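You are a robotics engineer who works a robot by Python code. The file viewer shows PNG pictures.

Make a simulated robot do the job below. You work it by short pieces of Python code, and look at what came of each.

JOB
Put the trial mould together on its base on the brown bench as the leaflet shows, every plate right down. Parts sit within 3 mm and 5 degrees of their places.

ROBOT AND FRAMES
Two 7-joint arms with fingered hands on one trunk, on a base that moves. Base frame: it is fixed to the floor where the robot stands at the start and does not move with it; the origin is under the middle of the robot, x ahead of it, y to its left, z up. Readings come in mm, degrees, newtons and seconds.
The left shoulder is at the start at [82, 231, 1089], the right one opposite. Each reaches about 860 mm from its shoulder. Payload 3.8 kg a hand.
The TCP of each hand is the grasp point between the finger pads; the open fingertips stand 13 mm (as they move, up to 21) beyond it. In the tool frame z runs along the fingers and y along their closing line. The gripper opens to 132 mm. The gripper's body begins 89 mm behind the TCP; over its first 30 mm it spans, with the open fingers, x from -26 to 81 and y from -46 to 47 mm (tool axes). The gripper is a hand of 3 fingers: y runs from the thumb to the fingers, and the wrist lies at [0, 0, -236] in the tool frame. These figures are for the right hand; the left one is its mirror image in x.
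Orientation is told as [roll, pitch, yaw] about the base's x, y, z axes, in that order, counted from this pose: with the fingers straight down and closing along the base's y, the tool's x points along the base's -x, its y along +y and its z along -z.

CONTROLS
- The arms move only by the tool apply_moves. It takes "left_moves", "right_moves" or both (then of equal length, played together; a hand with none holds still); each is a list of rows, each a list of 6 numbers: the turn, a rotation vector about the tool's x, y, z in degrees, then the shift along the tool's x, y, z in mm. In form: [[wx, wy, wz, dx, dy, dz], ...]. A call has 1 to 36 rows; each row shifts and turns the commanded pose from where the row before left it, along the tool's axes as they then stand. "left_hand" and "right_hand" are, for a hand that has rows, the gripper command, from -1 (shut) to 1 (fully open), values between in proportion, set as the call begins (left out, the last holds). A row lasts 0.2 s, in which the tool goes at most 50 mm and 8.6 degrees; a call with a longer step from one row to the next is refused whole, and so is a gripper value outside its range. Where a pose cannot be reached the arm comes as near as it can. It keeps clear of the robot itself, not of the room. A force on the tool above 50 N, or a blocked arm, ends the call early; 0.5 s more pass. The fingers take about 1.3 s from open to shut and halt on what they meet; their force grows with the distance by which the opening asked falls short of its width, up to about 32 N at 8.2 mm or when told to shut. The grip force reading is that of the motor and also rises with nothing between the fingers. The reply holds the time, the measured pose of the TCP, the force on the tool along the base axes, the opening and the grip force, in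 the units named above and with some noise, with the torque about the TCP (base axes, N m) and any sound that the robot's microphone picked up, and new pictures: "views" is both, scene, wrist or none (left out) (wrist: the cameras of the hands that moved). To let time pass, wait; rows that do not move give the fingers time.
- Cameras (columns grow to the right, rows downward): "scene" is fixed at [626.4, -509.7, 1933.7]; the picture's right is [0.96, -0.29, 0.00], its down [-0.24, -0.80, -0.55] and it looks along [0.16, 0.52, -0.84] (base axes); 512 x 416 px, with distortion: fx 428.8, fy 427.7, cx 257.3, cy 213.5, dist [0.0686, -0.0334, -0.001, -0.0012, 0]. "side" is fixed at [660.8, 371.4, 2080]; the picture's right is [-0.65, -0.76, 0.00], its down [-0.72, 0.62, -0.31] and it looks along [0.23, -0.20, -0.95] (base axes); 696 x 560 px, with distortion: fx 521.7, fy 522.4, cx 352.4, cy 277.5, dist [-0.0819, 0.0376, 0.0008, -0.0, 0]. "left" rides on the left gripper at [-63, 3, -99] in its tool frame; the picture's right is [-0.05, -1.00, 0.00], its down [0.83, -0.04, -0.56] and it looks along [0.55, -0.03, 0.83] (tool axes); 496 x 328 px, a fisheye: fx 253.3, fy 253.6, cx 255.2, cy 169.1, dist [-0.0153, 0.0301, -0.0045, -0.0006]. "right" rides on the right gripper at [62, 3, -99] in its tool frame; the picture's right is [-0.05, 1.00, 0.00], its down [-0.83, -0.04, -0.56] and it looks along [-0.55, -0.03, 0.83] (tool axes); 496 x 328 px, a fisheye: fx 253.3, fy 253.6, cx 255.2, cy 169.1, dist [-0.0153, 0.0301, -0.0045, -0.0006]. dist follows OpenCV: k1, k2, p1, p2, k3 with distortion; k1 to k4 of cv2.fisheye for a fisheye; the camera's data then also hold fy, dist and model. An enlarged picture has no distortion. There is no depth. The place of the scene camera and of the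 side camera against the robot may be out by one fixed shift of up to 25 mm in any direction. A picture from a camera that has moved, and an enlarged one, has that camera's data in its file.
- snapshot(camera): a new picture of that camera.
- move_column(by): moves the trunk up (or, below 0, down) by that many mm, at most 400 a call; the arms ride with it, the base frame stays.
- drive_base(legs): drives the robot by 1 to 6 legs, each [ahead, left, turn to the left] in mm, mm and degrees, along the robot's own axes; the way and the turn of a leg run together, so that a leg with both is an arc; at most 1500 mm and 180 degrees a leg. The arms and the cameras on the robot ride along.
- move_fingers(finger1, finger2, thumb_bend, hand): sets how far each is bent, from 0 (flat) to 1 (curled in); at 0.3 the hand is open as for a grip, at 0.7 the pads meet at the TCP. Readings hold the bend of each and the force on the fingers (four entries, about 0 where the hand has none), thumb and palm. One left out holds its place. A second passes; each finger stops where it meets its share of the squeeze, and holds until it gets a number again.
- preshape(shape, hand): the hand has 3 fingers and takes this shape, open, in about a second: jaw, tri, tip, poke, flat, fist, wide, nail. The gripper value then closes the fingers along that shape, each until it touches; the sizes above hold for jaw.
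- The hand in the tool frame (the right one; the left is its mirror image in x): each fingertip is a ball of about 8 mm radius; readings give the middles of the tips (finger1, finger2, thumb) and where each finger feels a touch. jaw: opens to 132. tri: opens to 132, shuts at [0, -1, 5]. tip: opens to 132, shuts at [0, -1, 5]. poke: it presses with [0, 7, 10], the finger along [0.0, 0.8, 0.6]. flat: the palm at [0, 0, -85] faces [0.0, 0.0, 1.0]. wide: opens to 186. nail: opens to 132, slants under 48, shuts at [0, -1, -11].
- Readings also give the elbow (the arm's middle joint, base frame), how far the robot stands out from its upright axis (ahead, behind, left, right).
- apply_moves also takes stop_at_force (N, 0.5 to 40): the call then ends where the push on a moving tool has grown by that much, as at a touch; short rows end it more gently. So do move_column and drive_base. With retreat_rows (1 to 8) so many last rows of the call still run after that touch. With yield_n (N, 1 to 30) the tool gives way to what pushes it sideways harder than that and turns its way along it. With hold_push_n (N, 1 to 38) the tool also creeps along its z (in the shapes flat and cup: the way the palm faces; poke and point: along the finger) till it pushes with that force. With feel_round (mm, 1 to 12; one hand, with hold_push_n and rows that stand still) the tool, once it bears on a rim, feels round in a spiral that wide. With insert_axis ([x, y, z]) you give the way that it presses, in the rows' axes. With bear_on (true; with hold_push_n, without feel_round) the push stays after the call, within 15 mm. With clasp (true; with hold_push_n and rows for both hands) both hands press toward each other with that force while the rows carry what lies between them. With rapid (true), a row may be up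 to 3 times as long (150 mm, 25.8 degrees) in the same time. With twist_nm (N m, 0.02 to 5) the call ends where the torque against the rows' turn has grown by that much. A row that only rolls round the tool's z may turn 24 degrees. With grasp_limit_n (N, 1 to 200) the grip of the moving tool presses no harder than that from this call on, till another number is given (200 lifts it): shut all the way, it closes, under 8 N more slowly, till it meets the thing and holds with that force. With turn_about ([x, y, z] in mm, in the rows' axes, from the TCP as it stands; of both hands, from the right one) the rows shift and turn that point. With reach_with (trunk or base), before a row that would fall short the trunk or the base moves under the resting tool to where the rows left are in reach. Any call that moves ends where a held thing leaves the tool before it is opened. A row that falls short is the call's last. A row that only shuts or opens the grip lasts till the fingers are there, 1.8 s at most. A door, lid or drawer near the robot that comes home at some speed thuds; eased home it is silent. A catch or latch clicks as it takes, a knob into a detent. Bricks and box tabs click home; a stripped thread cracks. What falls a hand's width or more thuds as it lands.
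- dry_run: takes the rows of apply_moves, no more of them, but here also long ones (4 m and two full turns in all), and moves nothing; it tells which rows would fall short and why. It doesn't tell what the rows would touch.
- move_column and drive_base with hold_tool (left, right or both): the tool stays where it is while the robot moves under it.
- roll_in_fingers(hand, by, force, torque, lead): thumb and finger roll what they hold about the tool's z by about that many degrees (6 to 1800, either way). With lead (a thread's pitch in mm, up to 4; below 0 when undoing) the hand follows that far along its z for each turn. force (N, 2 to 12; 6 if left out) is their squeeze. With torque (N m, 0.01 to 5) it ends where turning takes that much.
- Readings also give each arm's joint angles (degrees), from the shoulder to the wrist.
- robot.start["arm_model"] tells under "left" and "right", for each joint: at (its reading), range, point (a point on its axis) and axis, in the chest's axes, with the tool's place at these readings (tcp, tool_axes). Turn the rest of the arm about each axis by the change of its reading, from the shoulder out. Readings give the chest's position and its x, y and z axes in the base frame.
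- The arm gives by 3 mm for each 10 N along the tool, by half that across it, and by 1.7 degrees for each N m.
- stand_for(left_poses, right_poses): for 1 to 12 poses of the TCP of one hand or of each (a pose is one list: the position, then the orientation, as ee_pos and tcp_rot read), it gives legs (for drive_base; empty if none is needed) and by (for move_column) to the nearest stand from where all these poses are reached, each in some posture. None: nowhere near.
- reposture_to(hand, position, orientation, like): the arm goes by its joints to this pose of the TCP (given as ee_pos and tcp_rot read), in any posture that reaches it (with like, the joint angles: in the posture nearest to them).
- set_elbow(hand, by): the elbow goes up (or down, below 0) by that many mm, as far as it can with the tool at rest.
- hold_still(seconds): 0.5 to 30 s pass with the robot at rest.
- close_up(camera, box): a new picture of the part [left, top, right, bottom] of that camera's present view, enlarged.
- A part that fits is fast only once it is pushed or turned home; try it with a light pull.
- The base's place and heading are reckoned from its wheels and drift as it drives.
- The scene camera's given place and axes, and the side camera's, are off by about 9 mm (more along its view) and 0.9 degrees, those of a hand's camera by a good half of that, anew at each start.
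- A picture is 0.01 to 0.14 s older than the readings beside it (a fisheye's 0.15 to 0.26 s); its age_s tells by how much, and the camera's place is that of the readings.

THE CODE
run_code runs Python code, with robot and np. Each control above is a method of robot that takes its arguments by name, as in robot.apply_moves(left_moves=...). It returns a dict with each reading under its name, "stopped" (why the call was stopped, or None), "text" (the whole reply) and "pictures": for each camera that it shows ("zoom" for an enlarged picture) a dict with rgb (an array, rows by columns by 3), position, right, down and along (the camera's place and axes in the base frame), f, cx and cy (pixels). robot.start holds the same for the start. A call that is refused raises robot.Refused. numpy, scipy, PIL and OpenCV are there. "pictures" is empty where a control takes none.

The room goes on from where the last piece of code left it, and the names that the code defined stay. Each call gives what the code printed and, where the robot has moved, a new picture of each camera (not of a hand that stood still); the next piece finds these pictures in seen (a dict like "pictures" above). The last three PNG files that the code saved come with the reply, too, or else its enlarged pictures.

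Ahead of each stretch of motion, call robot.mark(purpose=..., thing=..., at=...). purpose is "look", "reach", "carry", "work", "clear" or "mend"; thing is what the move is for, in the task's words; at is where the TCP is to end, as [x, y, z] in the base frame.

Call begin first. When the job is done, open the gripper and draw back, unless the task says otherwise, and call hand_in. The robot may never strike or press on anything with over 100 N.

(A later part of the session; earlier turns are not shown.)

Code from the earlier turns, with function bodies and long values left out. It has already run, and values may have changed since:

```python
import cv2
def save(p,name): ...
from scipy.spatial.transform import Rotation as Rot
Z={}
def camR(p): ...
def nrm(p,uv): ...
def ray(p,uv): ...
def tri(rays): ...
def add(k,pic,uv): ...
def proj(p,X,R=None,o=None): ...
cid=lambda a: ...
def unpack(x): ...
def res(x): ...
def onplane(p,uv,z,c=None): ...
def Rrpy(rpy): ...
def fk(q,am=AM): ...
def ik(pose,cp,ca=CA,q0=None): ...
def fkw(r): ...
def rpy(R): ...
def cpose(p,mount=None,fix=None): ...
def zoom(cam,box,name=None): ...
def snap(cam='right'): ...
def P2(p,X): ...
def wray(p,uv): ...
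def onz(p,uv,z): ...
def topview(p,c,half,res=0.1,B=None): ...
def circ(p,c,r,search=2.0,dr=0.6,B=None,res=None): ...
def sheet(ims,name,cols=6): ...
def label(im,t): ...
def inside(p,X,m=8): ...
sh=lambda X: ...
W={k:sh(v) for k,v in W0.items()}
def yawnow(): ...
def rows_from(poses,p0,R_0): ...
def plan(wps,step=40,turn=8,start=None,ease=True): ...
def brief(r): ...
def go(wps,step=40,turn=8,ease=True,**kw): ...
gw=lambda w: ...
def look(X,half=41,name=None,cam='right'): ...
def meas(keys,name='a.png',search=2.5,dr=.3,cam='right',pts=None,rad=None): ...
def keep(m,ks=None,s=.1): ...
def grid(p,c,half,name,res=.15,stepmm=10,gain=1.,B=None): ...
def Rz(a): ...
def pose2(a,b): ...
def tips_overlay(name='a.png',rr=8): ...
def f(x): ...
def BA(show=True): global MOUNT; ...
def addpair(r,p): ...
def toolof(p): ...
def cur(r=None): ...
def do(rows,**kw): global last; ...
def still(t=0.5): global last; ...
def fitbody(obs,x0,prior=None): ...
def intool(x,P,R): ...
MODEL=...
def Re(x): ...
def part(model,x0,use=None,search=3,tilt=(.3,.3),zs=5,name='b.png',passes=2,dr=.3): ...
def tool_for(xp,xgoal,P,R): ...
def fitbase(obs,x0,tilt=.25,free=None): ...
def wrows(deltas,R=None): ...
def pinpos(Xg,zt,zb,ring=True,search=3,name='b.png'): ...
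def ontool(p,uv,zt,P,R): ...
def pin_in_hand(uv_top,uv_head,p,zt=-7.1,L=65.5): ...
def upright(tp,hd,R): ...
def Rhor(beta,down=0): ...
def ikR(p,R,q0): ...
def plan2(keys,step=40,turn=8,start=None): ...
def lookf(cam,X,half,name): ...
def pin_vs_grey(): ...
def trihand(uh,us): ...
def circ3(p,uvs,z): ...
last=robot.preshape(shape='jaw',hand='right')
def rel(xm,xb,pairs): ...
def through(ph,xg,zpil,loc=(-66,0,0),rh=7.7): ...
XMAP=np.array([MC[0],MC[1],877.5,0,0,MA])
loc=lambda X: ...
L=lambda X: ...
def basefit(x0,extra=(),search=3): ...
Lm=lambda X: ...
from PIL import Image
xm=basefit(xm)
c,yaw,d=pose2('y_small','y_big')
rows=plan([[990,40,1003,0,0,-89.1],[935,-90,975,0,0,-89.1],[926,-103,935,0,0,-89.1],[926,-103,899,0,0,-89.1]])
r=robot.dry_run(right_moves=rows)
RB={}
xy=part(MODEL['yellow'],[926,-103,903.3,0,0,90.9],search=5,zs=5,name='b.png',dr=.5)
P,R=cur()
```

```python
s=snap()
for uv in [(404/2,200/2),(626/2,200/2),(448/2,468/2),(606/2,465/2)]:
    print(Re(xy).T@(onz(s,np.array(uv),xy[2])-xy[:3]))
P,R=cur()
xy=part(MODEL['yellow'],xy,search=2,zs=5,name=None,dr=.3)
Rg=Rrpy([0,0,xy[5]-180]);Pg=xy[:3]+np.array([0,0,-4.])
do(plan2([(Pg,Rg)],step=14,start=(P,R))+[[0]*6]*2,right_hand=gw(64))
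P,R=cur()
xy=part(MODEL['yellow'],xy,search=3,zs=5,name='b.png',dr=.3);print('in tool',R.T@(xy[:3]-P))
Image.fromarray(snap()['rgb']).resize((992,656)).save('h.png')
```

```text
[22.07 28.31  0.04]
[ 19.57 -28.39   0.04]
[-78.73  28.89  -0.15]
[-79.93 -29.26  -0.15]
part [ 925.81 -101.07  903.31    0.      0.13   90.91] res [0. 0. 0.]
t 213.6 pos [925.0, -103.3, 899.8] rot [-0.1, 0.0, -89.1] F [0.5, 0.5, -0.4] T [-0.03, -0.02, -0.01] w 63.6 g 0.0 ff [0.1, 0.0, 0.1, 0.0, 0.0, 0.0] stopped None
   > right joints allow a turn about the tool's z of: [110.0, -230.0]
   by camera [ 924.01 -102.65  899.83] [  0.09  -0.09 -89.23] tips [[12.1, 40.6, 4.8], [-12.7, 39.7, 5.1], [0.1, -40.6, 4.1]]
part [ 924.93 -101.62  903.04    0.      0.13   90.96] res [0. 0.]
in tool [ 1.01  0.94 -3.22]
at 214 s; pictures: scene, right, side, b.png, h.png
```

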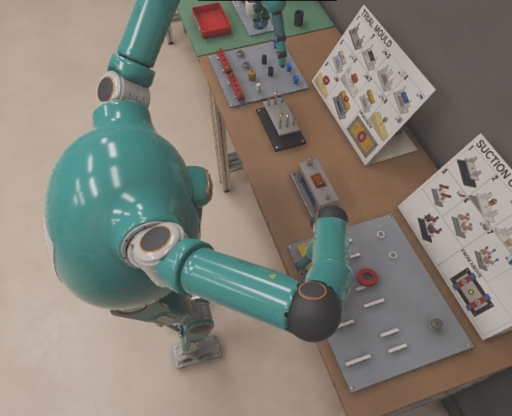

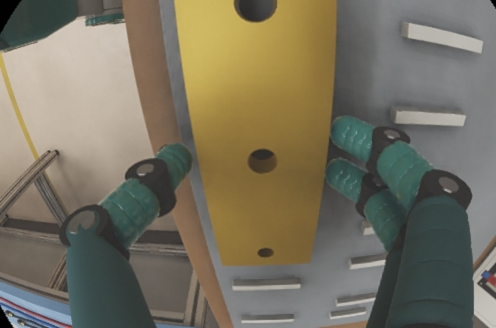

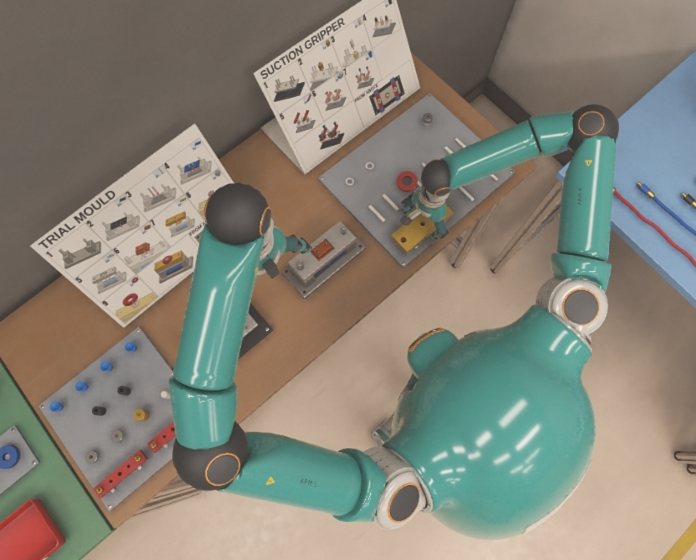

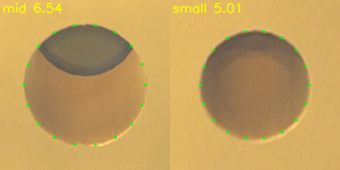

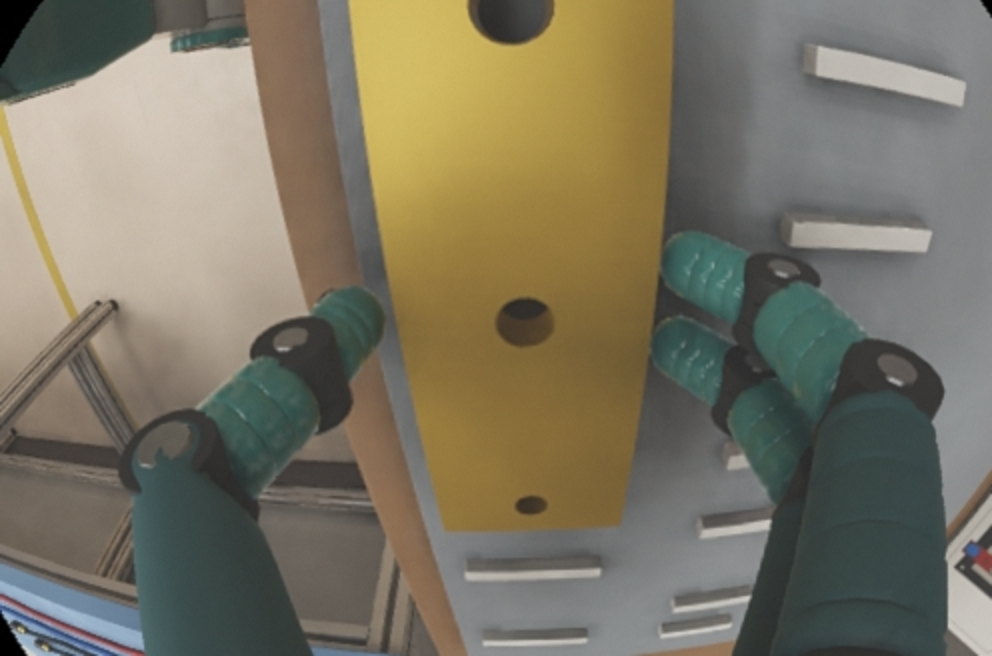

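```python
do([[0,0,0,.8,.6,1.3],[0]*6,[0]*6,[0]*6],right_hand=-1,grasp_limit_n=7)
do([[0]*6]*3,right_hand=-1,grasp_limit_n=200)
P,R=cur()
xy=part(MODEL['yellow'],xy,search=3,zs=5,tilt=(1,1),name='b.png',dr=.3);print('in tool',R.T@(xy[:3]-P))
Image.fromarray(snap()['rgb']).resize((992,656)).save('h.png')
```

```text
t 214.7 pos [925.5, -101.8, 898.4] rot [-0.1, 0.0, -89.1] F [-0.5, -0.3, 0.7] T [0.02, 0.02, -0.04] w 54.3 g 6.6 ff [2.7, 2.8, 0.0, 0.0, 5.7, 0.0] stopped None
   > right joints allow a turn about the tool's z of: [110.0, -230.0]
   by camera [ 925.23 -102.04  899.14] [  0.01   0.09 -89.27] tips [[12.3, 36.2, 5.4], [-12.4, 35.9, 5.4], [-0.3, -35.8, 4.0]]
t 215.4 pos [925.5, -101.8, 898.1] rot [0.0, 0.0, -89.1] F [0.2, 0.0, -0.7] T [0.01, -0.07, 0.03] w 52.2 g 32.1 ff [14.5, 14.6, 0.0, 0.1, 29.8, 0.0] stopped None
   > right joints allow a turn about the tool's z of: [110.0, -230.0]
   by camera [ 925.18 -102.05  898.84] [  0.1    0.09 -89.26] tips [[11.7, 35.5, 4.9], [-11.5, 35.5, 4.9], [0.0, -33.6, 3.8]]
part [ 925.46 -101.88  903.67    0.     -0.06   90.89] res [0.   0.01 0.  ]
in tool [ 0.17  0.29 -4.83]
at 215 s; pictures: scene, right, side, b.png, h.png
```

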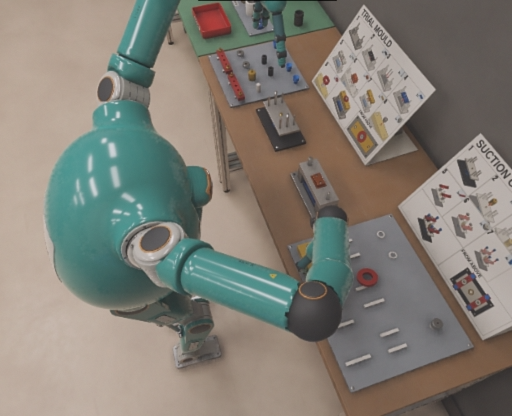

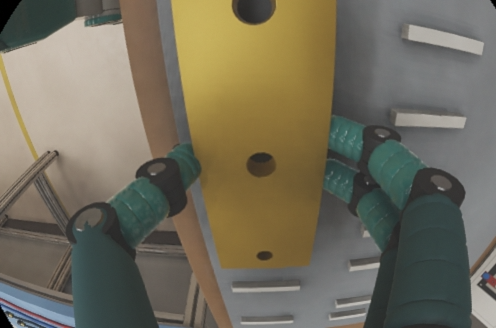

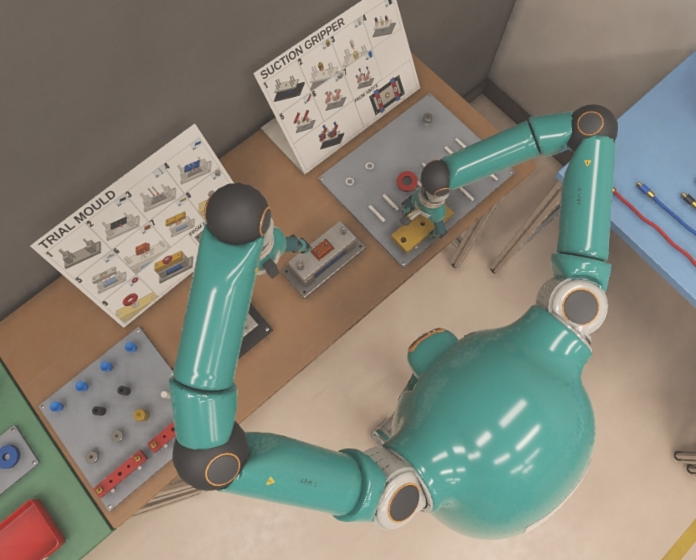

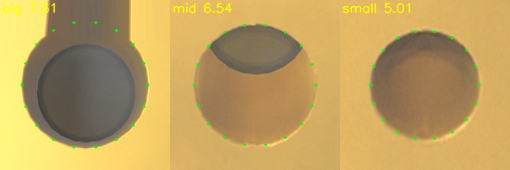

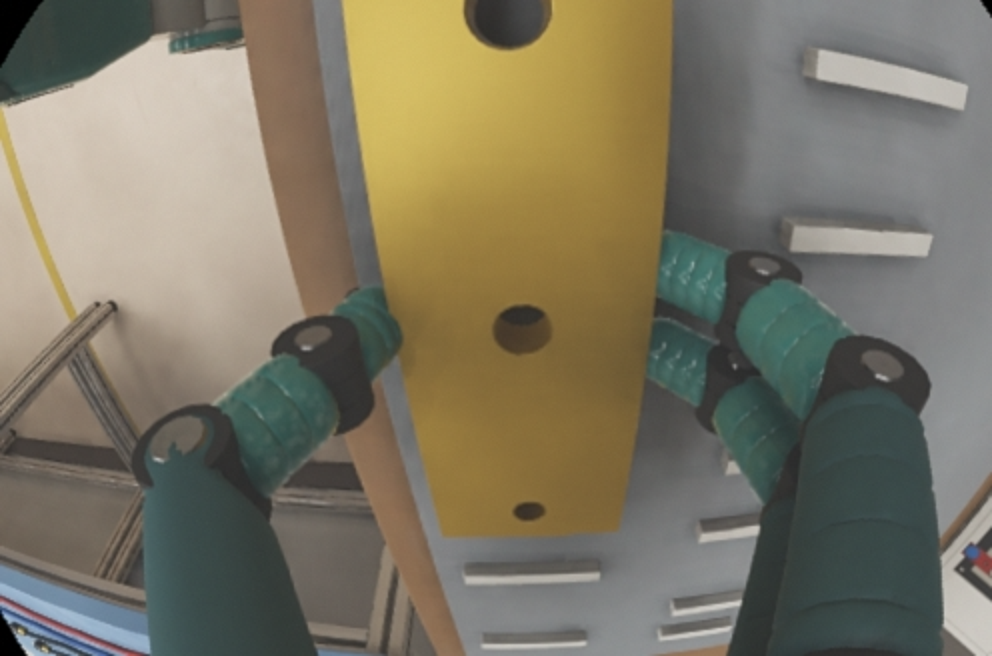

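```python
ty=R.T@(xy[:3]-P);Ry=R.T@Re(xy)
robot.mark(purpose='carry',thing='yellow plate',at=[1020,140,960])
do(wrows([(0,0,4),(0,0,10),(0,1,16),(1,2,14)],R)+[[0]*6]*2)
P,R=cur()
x0=np.r_[P+R@ty,Rot.from_matrix(R@Ry).as_euler('xyz',degrees=True)];print(x0)
xy=part(MODEL['yellow'],x0,search=3,zs=5,tilt=(2,2),name='b.png',dr=.3);print('in tool',R.T@(xy[:3]-P))
Image.fromarray(snap()['rgb']).resize((992,656)).save('h.png')
print(last['right_mean force'])
```

```text
t 216.8 pos [926.4, -101.2, 943.1] rot [-0.1, 0.0, -89.1] F [-0.1, -0.7, -4.6] T [0.0, 0.01, -0.01] w 52.2 g 31.9 ff [14.6, 15.0, 0.1, 0.1, 29.8, 0.1] stopped None
   > right joints allow a turn about the tool's z of: [110.0, -230.0]
   by camera [ 926.31 -100.02  943.82] [ -0.05   0.11 -89.19] tips [[11.7, 35.5, 4.9], [-11.5, 35.5, 4.9], [0.0, -33.6, 3.8]]
[926.61 -99.85 948.66   0.14  -0.08  90.97]
part [926.7  -99.84 948.4    0.14  -0.11  90.95] res [0. 0. 0.]
in tool [ 0.18  0.39 -4.57]
[-0.01, -0.22, -4.82]
at 217 s; pictures: scene, right, side, b.png, h.png
```

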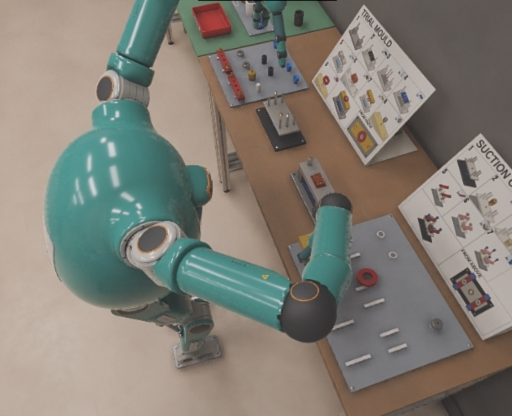

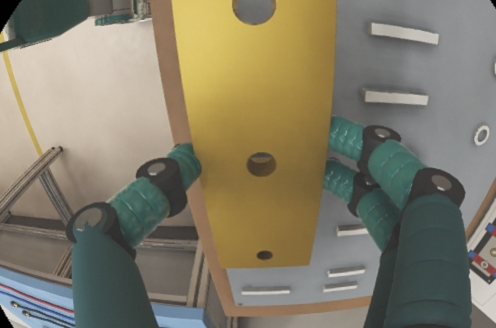

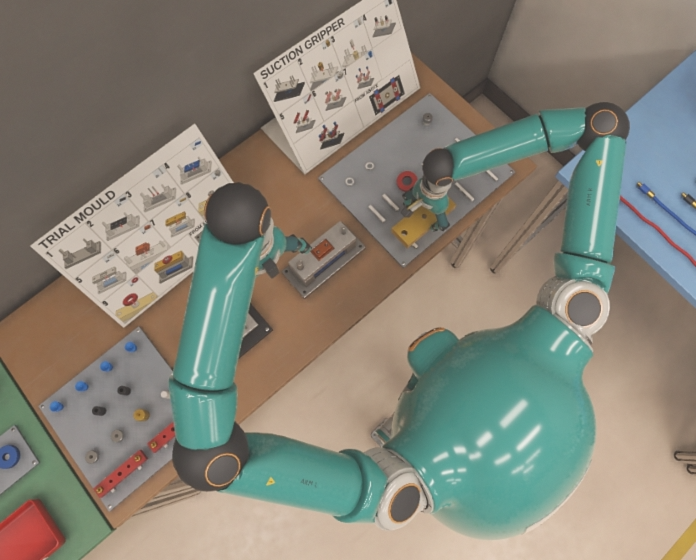

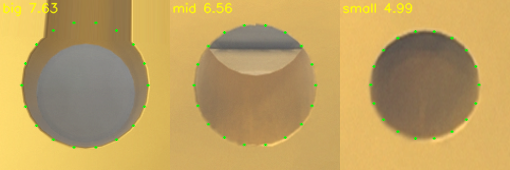

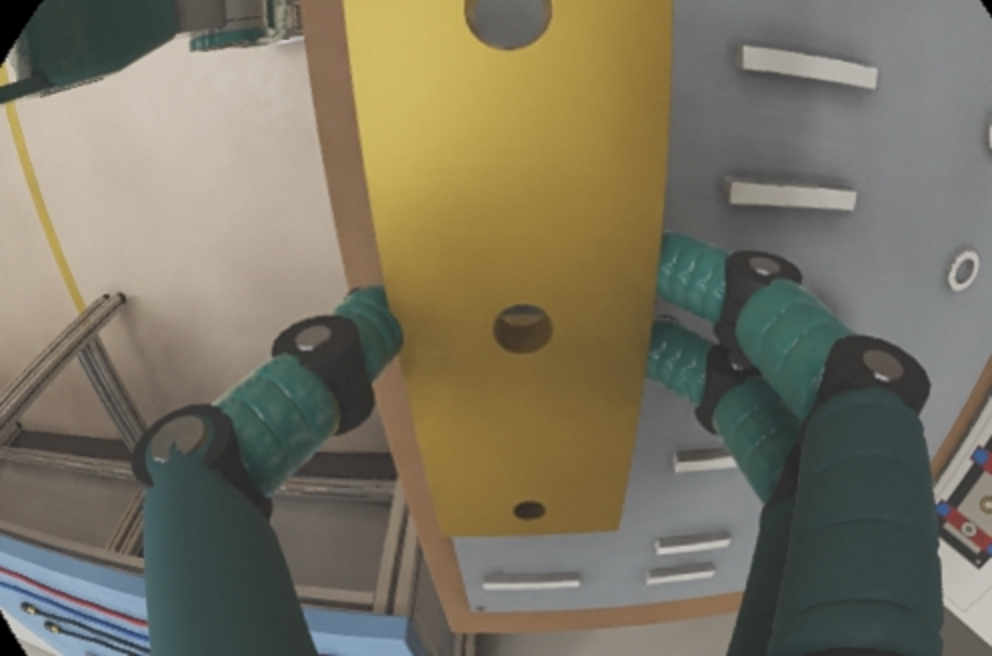

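```python
ty=R.T@(xy[:3]-P);Ry=R.T@Re(xy)
xg=np.array([1019.6,140.0,1002.,0,0,91.0])
Pg,Rg=tool_for(xy,xg,P,R);print(Pg,rpy(Rg))
rows=plan2([(np.array([935,-70,995.]),R),(np.array([975,25,1012.]),Rg),(Pg+[-3,-8,9],Rg),(Pg,Rg)],step=32,start=(P,R))
do(rows+[[0]*6]*3)
P,R=cur()
x0=np.r_[P+R@ty,Rot.from_matrix(R@Ry).as_euler('xyz',degrees=True)];print(x0)
xy=part(MODEL['yellow'],x0,search=2,zs=5,tilt=(2,2),name=None,dr=.3);print('in tool',R.T@(xy[:3]-P))
ch,cp,cq=through(None,xy,971.3,loc=(66,0,0),rh=7.6)
sheet([ch['vis'],cp['vis'],cq['vis']],'b.png',3)
Image.fromarray(snap()['rgb']).resize((992,656)).save('h.png')
lookf('side',np.array([1020,138,965.]),45,'s.png')
```

```text
[1019.23  139.82  997.43] [  0.1    0.   -89.14]
t 219.6 pos [1018.3, 141.2, 997.1] rot [-0.1, 0.0, -89.1] F [0.5, 0.5, -5.4] T [0.02, -0.04, 0.01] w 52.1 g 31.9 ff [14.6, 15.2, 0.0, 0.0, 29.8, 0.1] stopped None
   > right joints allow a turn about the tool's z of: [130.0, -240.0]
   by camera [1018.55  141.63  997.54] [  0.06  -0.1  -89.14] tips [[11.7, 35.5, 4.9], [-11.5, 35.5, 4.9], [0.0, -33.6, 3.8]]
[1018.93  141.82 1002.12    0.04    0.1    91.  ]
part [1019.06  141.78 1001.99    0.04    0.1    90.96] res [0.01 0.01 0.01]
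in tool [ 0.13  0.51 -4.45]
hole [1017.96  207.77 1001.88] 7.6 pillar top [1018.08  206.46  971.3 ] 4.95 pillar body [1017.07  205.46  966.8 ] 6.56
at 220 s; pictures: scene, right, side, b.png, h.png, s.png
```

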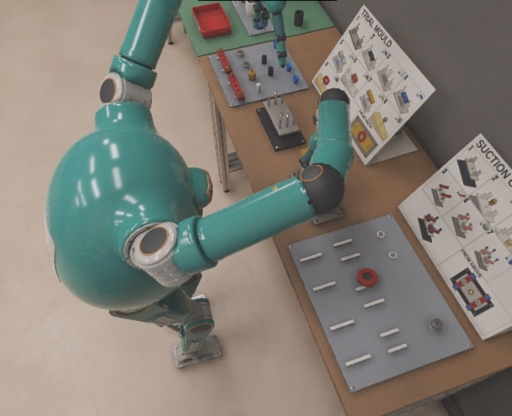

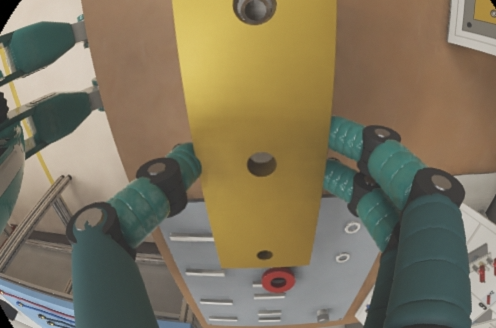

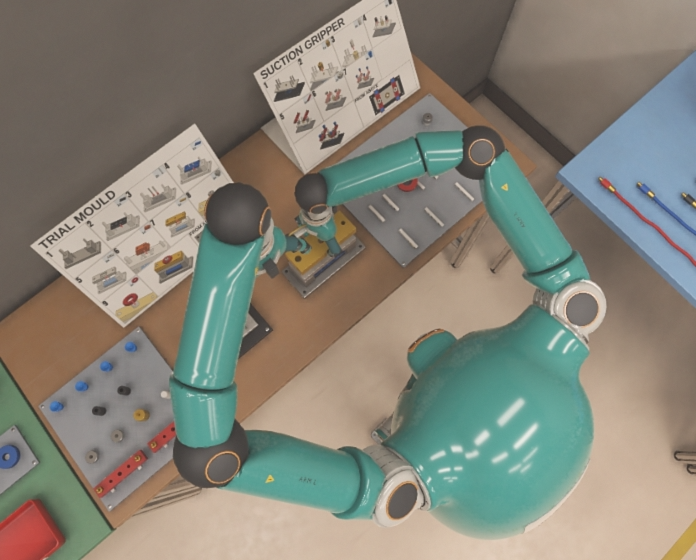

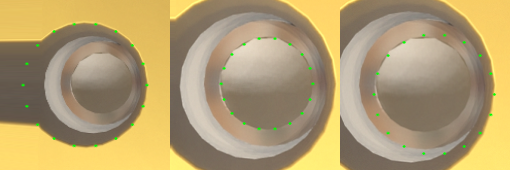

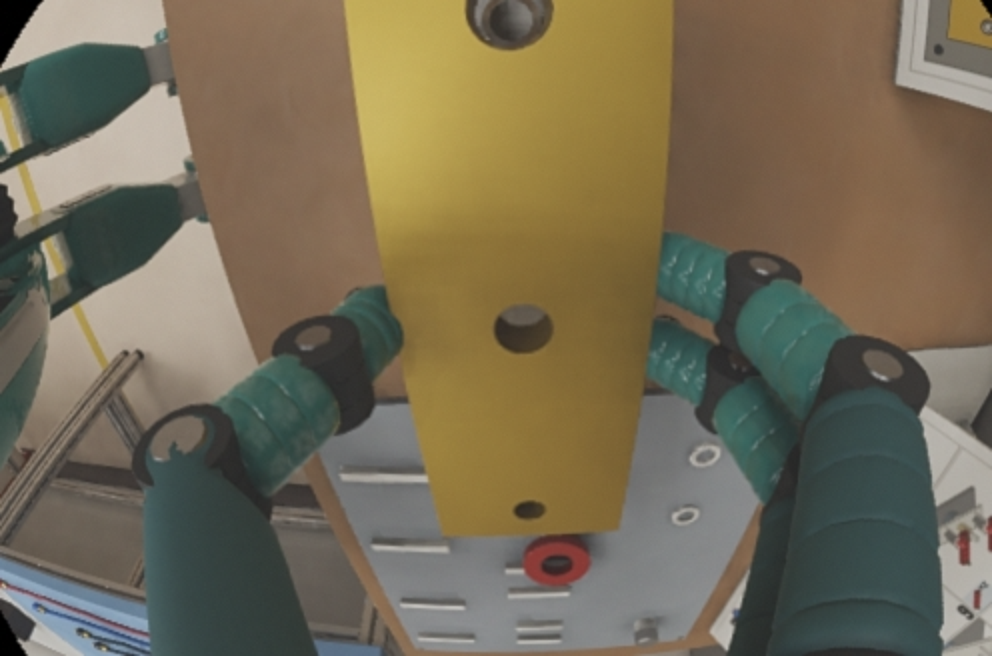

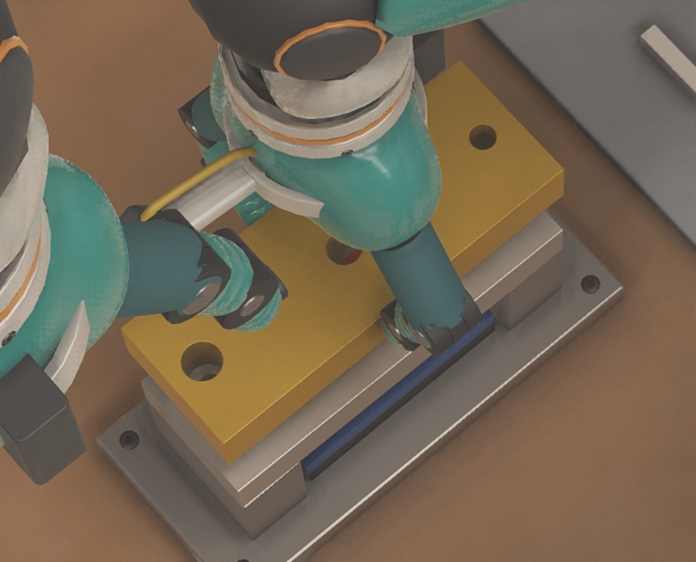

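```python
def sideholes(zt):
    out=[];vis=[]
    for k,X,r_ in (('big',W['thick_top'],7.6),('small',W['thin_top'],5.05)):
        Xh=np.r_[X[:2],zt];p=lookf('side',Xh,12,None);c=circ(p,Xh,r_,search=4,dr=.3);out.append(c['X']);vis.append(c['vis']);print(k,c['X'],'off',c['X'][:2]-X[:2],c['r'])
    d=out[0]-out[1];print('yaw',np.degrees(np.arctan2(d[1],d[0])),np.linalg.norm(d));sheet(vis,'b.png',2);return out
o=sideholes(1000.8)
d=W['thick_top']-W['thin_top'];print(np.degrees(np.arctan2(d[1],d[0])))
# side camera view of base screws, for reference
for k in ('sNR','sNL'):
    l,r_=MODEL['base'][k];X=XMAP[:3]+Re(XMAP)@np.array(l,float);p=lookf('side',X,12,None);c=circ(p,X,r_,search=3,dr=.4);print(k,c['X'],c['X']-X,c['r'])
```

```text
big [1019.2   205.36 1000.8 ] off [-0.04  1.  ] 7.5249999999999995
small [1021.08   73.36 1000.8 ] off [0.   1.96] 5.0125
yaw 90.81801322662858 132.00846630638907
90.79298489073825
sNR [986.5   47.87 877.5 ] [-0.08  0.27  0.  ] 3.975
sNL [983.68 227.82 877.5 ] [-0.07  0.23  0.  ] 3.975
at 220 s; pictures: b.png
```

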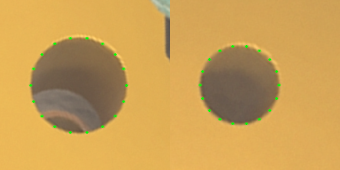

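```python
P,R=cur()
do(wrows([(.1,-1.3,-2),(0,0,-3),(0,0,-3),(0,0,-3),(0,0,-4),(0,0,-5)],R)+[[0]*6]*3,stop_at_force=4)
P,R=cur()
x0=np.r_[P+R@ty,Rot.from_matrix(R@Ry).as_euler('xyz',degrees=True)];print(x0)
xy=part(MODEL['yellow'],x0,search=2,zs=5,tilt=(2,2),name=None,dr=.3);print('in tool',R.T@(xy[:3]-P))
ch,cp,cq=through(None,xy,971.3,loc=(66,0,0),rh=7.6)
o=sideholes(xy[2]-1.2)
sheet([ch['vis'],cp['vis'],cq['vis']],'h.png',3)
lookf('side',np.array([1020,138,965.]),45,'s.png')
print(last['right_mean force'])
```

```text
t 221.6 pos [1019.2, 140.1, 975.5] rot [-0.1, 0.0, -89.1] F [0.3, 0.4, -5.3] T [0.02, -0.02, -0.04] w 52.1 g 31.6 ff [14.5, 15.1, 0.1, 0.0, 29.7, 0.0] stopped None
   > right joints allow a turn about the tool's z of: [130.0, -240.0]
   by camera [1018.86  140.45  976.58] [ -0.09  -0.03 -89.18] tips [[11.7, 35.5, 4.9], [-11.5, 35.5, 4.9], [0.0, -33.6, 3.8]]
[1019.25  140.63  981.15    0.18    0.03   90.96]
part [1019.39  140.58  981.03    0.18   -0.02   90.91] res [0.01 0.02 0.01]
in tool [ 0.13  0.53 -4.46]
hole [1018.34  206.58  981.05] 7.6 pillar top [1017.86  206.45  971.3 ] 4.93 pillar body [1018.68  207.34  966.8 ] 6.12
big [1019.6   204.4   979.83] off [0.36 0.04] 7.50625
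small [1021.48   72.52  979.83] off [0.4  1.11] 5.0125
yaw 90.81870230233332 131.89736652870317
[0.31, 0.12, -5.52]
at 222 s; pictures: scene, right, side, b.png, h.png, s.png
```

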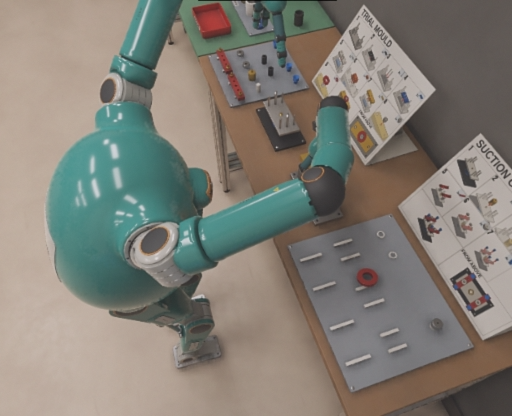

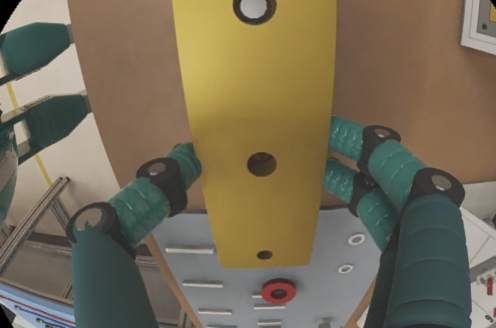

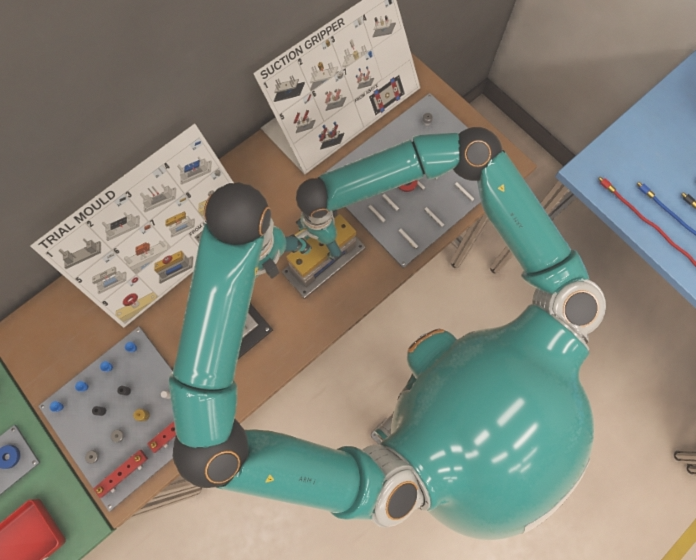

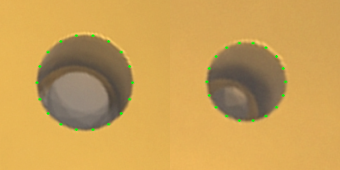

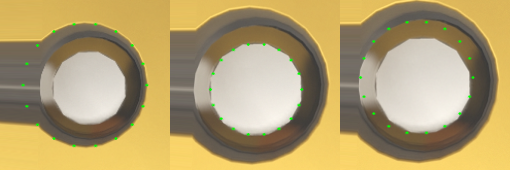

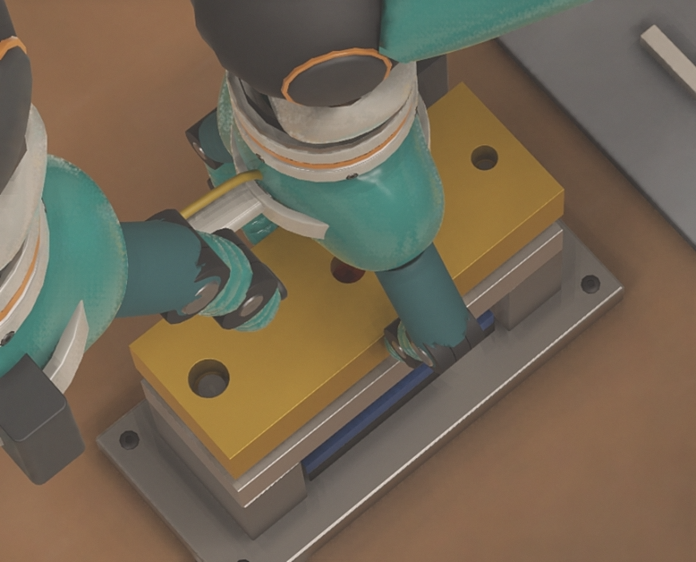

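```python
P,R=cur()
do(wrows([(-.3,-.1,-4),(0,0,-4),(0,0,-3),(0,0,-2.5),(0,0,-2),(0,0,-1.5),(0,0,-1.5),(0,0,-1)],R)+[[0]*6]*2,stop_at_force=7)
P,R=cur()
x0=np.r_[P+R@ty,Rot.from_matrix(R@Ry).as_euler('xyz',degrees=True)];print(x0)
xy=part(MODEL['yellow'],x0,search=2,zs=5,tilt=(2,2),name=None,dr=.3);print('in tool',R.T@(xy[:3]-P))
lookf('side',np.array([1020,138,955.]),45,'s.png')
lookf('side',np.array([995,205,945.]),14,'c.png')
```

```text
t 223.9 pos [1017.5, 139.9, 960.0] rot [0.0, 0.0, -89.1] F [-0.1, 1.0, -3.9] T [-0.01, -0.03, -0.02] w 52.2 g 32.5 ff [15.2, 15.2, 0.0, 0.0, 31.0, 0.1] stopped stopped in row 9 (right hand): the force on the tool changed by as much as was asked; the commanded pose now lies on the row's line, as far along as the tool got
   > right joints allow a turn about the tool's z of: [130.0, -240.0]
   > stopped in row 9 (right hand): the force on the tool changed by as much as was asked; the commanded pose now lies on the row's line, as far along as the tool got
   by camera [1018.81  140.59  960.94] [  0.1   -0.   -89.16] tips [[11.7, 35.5, 4.9], [-11.5, 35.5, 4.9], [0.0, -33.6, 3.8]]
[1019.19  140.78  965.51   -0.01    0.01   90.99]
part [1019.33  140.69  965.51   -0.01    0.17   90.93] res [0.02 0.05 0.02]
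in tool [ 0.09  0.53 -4.57]
at 224 s; pictures: scene, right, side, s.png, c.png
```

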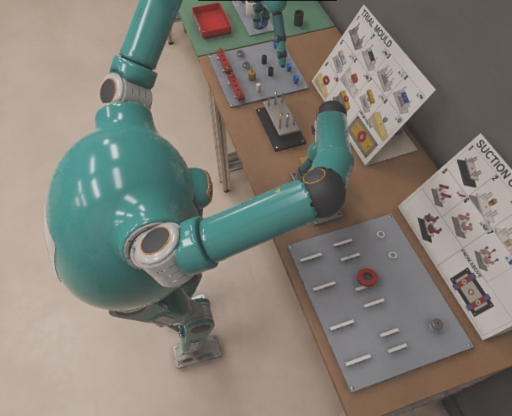

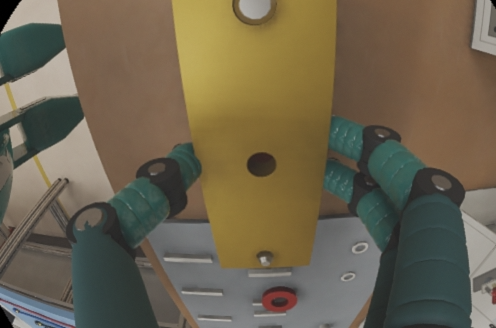

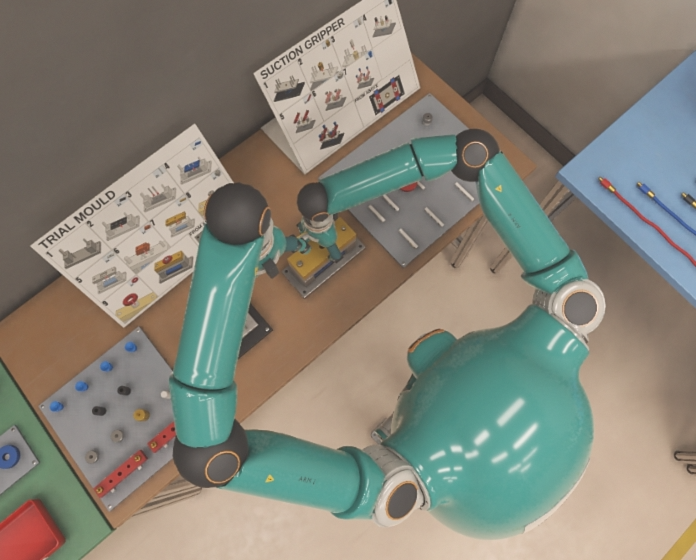

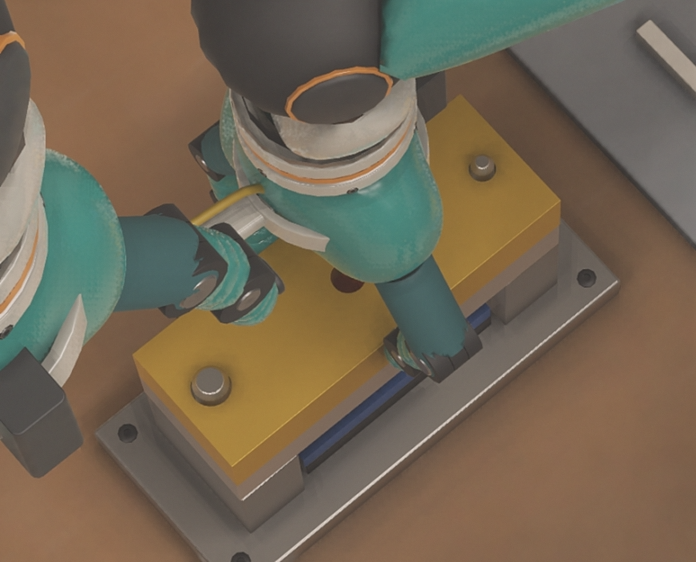

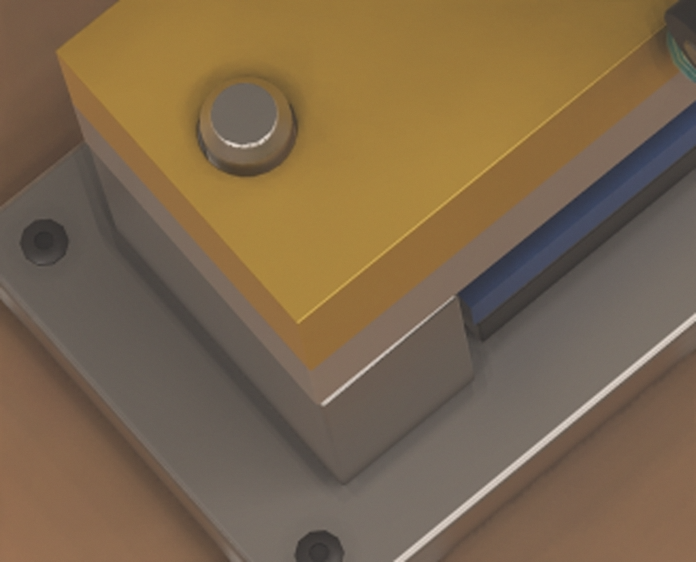

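```python
a=lookf('scene',W['bush']+[0,0,-10],12,None);b=lookf('side',W['bush']+[0,0,-10],10,None)
c=lookf('scene',np.array([1043,-160,882.]),18,None);d=look(W['bush']+[0,0,-10],27)
f=lambda p:cv2.resize(np.asarray(p['rgb']).astype('uint8'),(512,416))
sheet([f(a),f(b),f(c),f(RB['bush0'])],'s.png',2)
RB['bs_scene']=a;RB['bs_side']=b;RB['r_scene']=c
RB['ring2']=look(np.array([1043,-160,882.]),30,'h.png')
zoom('scene',[365,105,405,140],'c.png')
```

```text
at 224 s; pictures: s.png, h.png, c.png
```

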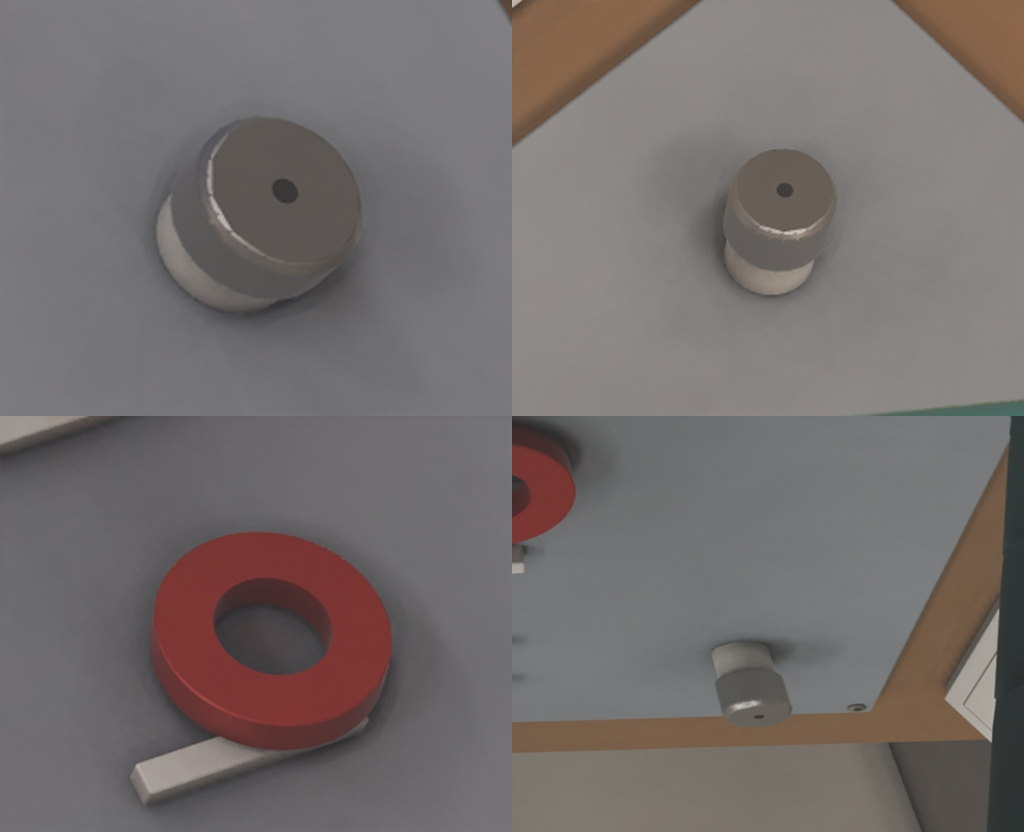

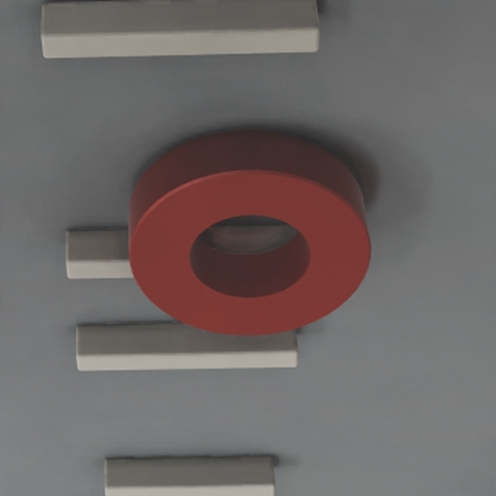

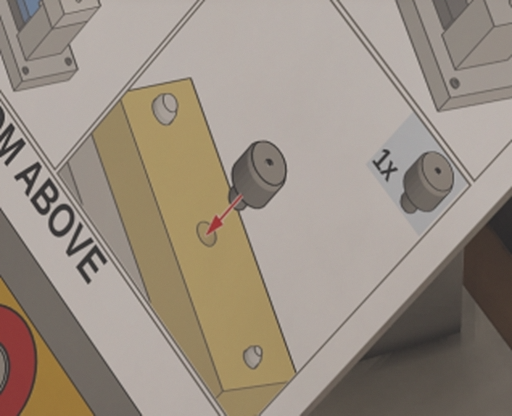

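```python
def ringpts(c,r,R_=np.eye(3),n=48):
    t=np.linspace(0,2*np.pi,n,endpoint=False);return np.array(c)+(R_@np.array([r*np.cos(t),r*np.sin(t),0*t])).T
def overlay(p,sets,size=None,gain=1.0):
    im=np.clip(np.asarray(p['rgb']).astype(float)*gain,0,255).astype('uint8').copy()
    for X,col in sets:
        for u in P2(p,X): cv2.circle(im,(int(u[0]*8),int(u[1]*8)),8,col,-1,cv2.LINE_AA,3)
    return im if size is None else cv2.resize(im,size)
a,b=RB['bs_scene'],RB['bs_side']
ca=circ(a,W['bush'],1.7,search=3,dr=.4);cb=circ(b,W['bush'],1.7,search=3,dr=.4)
Xb,res=tri([wray(a,ca['uv']),wray(b,cb['uv'])]);print(Xb,res,ca['r'],cb['r'])
S=[(ringpts(Xb,10.5),(0,255,0)),(ringpts(Xb-[0,0,1.5],12),(255,255,0)),(ringpts(Xb-[0,0,16],12),(255,0,0)),(ringpts(np.r_[Xb[:2],870],10.5),(0,255,255))]
sheet([overlay(a,S,(696,560),1.3),overlay(b,S,(696,560),1.3)],'s.png',2)
```

```text
[1147.47 -329.41  898.35] [np.float64(0.13330688512198036), np.float64(0.13330688512161337)] 1.975 1.975
at 224 s; pictures: s.png
```

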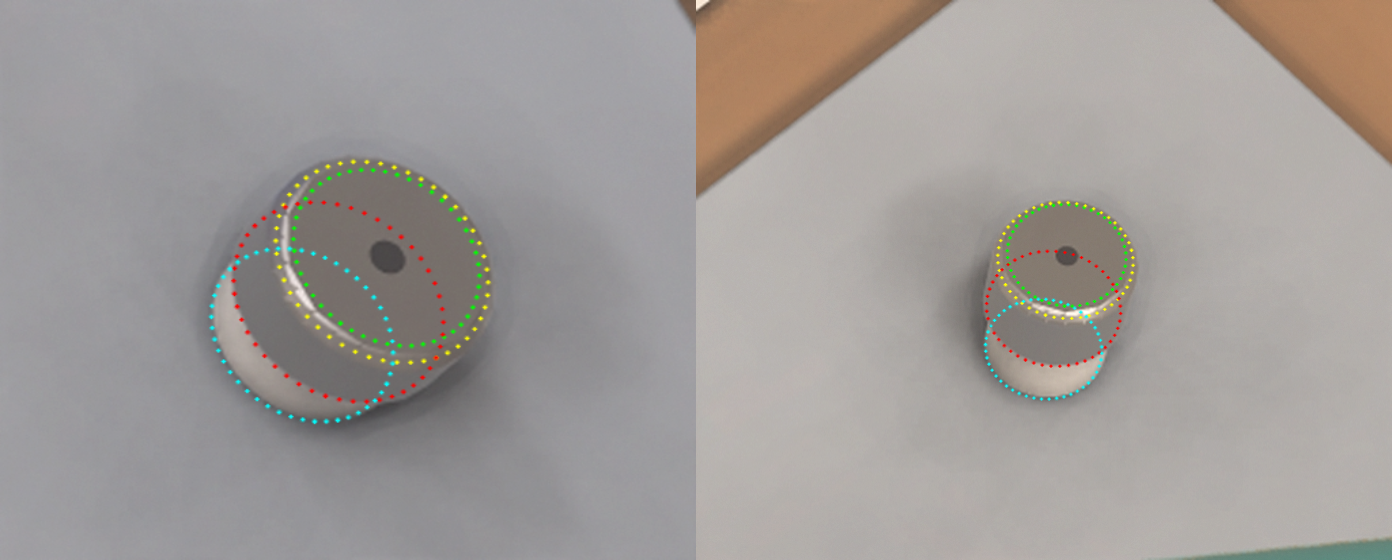

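```python
W['bush']=Xb.copy()
P,R=cur()
rows=plan([[1019,140,1000,0,0,-89.1],[1060,0,1005,0,0,-89.1],[1140,-290,965,0,0,-89.1],[1147.5,-329,925,0,0,-89.1],[1147.5,-329,895,0,0,-89.1]])
r=robot.dry_run(right_moves=rows);print(len(rows),r['text'].split('\n')[0])
robot.mark(purpose='clear',thing='yellow plate',at=[1019,140,1000])
do([[0]*6]*3+wrows([(0,0,4),(0,0,10),(0,0,14),(0,0,12)],R)+[[0]*6]*2,right_hand=gw(72))
xm=basefit(xm)
xy=part(MODEL['yellow'],xy,search=3,zs=5,tilt=(1,1),name='b.png',dr=.3);print('local',L(xy[:3]),xy[3:],xm)
XYL=L(xy[:3])
lookf('side',np.array([1020,138,955.]),45,'s.png')
```

```text
16 every row is in reach
t 226.8 pos [1017.9, 138.3, 1000.0] rot [-0.1, 0.0, -89.2] F [0.2, -0.4, -0.3] T [0.0, 0.01, -0.04] w 70.5 g 0.0 ff [0.1, 0.1, 0.1, 0.0, 0.1, 0.0] stopped None
   > right joints allow a turn about the tool's z of: [130.0, -240.0]
   by camera [1017.71  139.85 1001.01] [ -0.01   0.03 -89.25] tips [[12.3, 44.5, 5.0], [-11.7, 44.1, 4.5], [0.1, -45.3, 4.0]]
base [1017.82  140.76  879.74    0.      0.     90.97] res [0. 0.]
base [1017.84  140.77  879.79   -0.     -0.     91.  ] res [0. 0.]
part [1017.73  140.91  965.61   -0.01    0.2    90.86] res [0.02 0.03 0.02]
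local [ 0.14  0.11 85.81] [-0.01  0.2  90.86] [1017.84  140.77  879.79   -0.     -0.     91.  ]
at 227 s; pictures: scene, right, side, b.png, s.png
```

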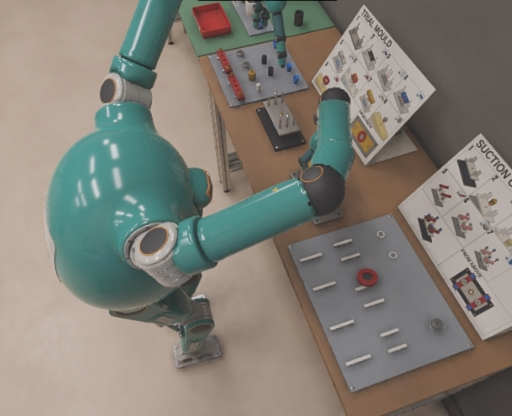

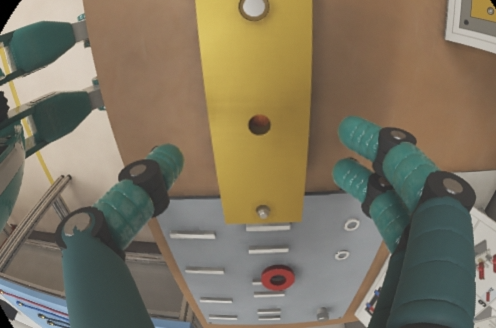

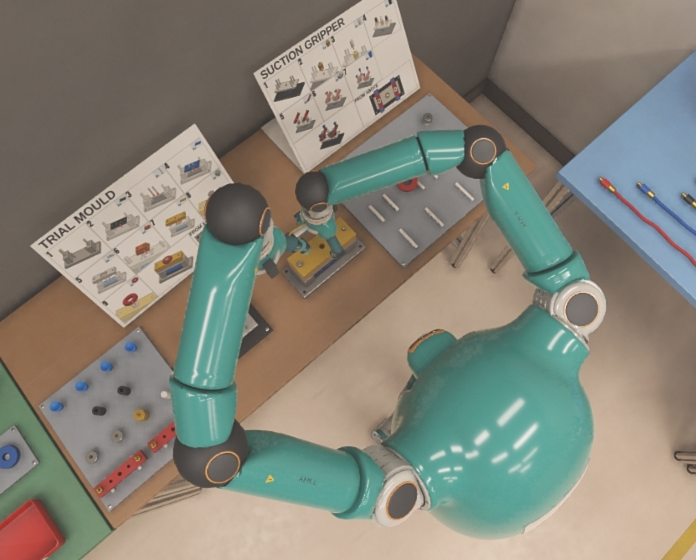

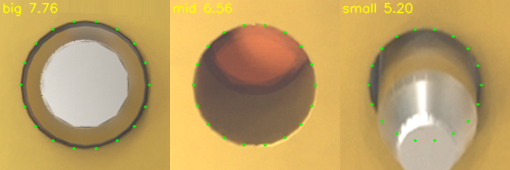

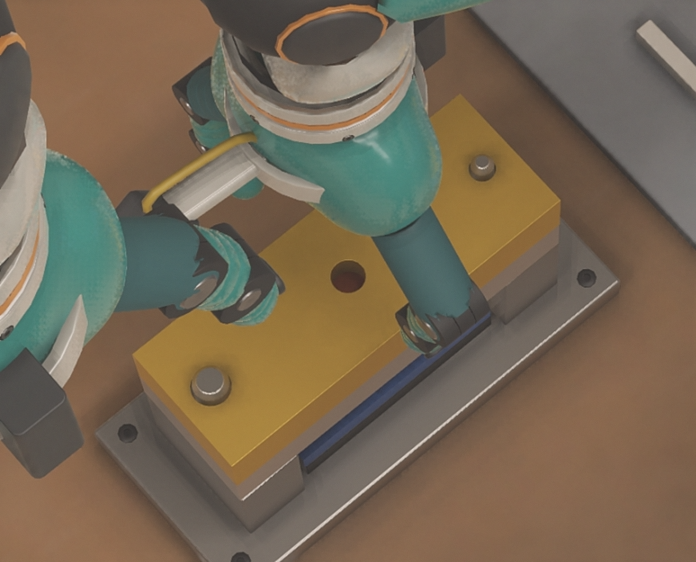

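```python
s=snap('scene')
for uv in [(482,338),(398,208)]: print(onz(s,np.array(uv,float),864))
s=snap('side')
for uv in [(304,172),(418,92)]: print(onz(s,np.array(uv,float),864))
```

```text
[1247.77 -389.03  864.  ]
[1237.94   20.9   864.  ]
[1246.16   21.13  864.  ]
[1239.   -383.33  864.  ]
at 227 s; pictures: none, as the robot has not moved
```

```python
robot.mark(purpose='reach',thing='sprue bush',at=[1147,-329,895])
do(plan([[1045,20,1000,0,0,-89.1],[1135,-280,965,0,0,-89.1],[1147,-328,925,0,0,-89.1]],step=45)+[[0]*6]*3,right_hand=gw(42))
P,R=cur()
p=look(W['bush'],41,'h.png');RB['bush1']=p
c1=circ(p,W['bush'],1.95,search=5,dr=.3);c2=circ(p,c1['X'],11.3,search=1,dr=.6)
print(c1['X'],c1['r'],c2['X'],c2['r'],'in tool',R.T@(c1['X']-P))
sheet([c1['vis'],c2['vis']],'b.png',2)
RB['r_side']=lookf('side',np.array([1043,-160,882.]),16,'s.png')
```

```text
t 230.3 pos [1150.4, -327.0, 923.1] rot [-0.1, -0.1, -89.2] F [-0.1, -0.6, -0.4] T [0.01, 0.0, 0.0] w 42.5 g 0.0 ff [0.0, 0.1, 0.1, 0.1, 0.0, 0.0] stopped None
   > right joints allow a turn about the tool's z of: [190.0, -150.0]
   by camera [1150.36 -326.7   923.9 ] [  0.06  -0.06 -89.23] tips [[11.8, 29.0, 4.7], [-11.7, 29.0, 4.6], [0.3, -30.2, 4.0]]
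[1148.02 -327.6   898.35] 2.00625 [1148.15 -327.8   898.35] 11.637500000000001 in tool [-0.85 -2.37 25.55]
at 230 s; pictures: scene, right, side, h.png, b.png, s.png
```

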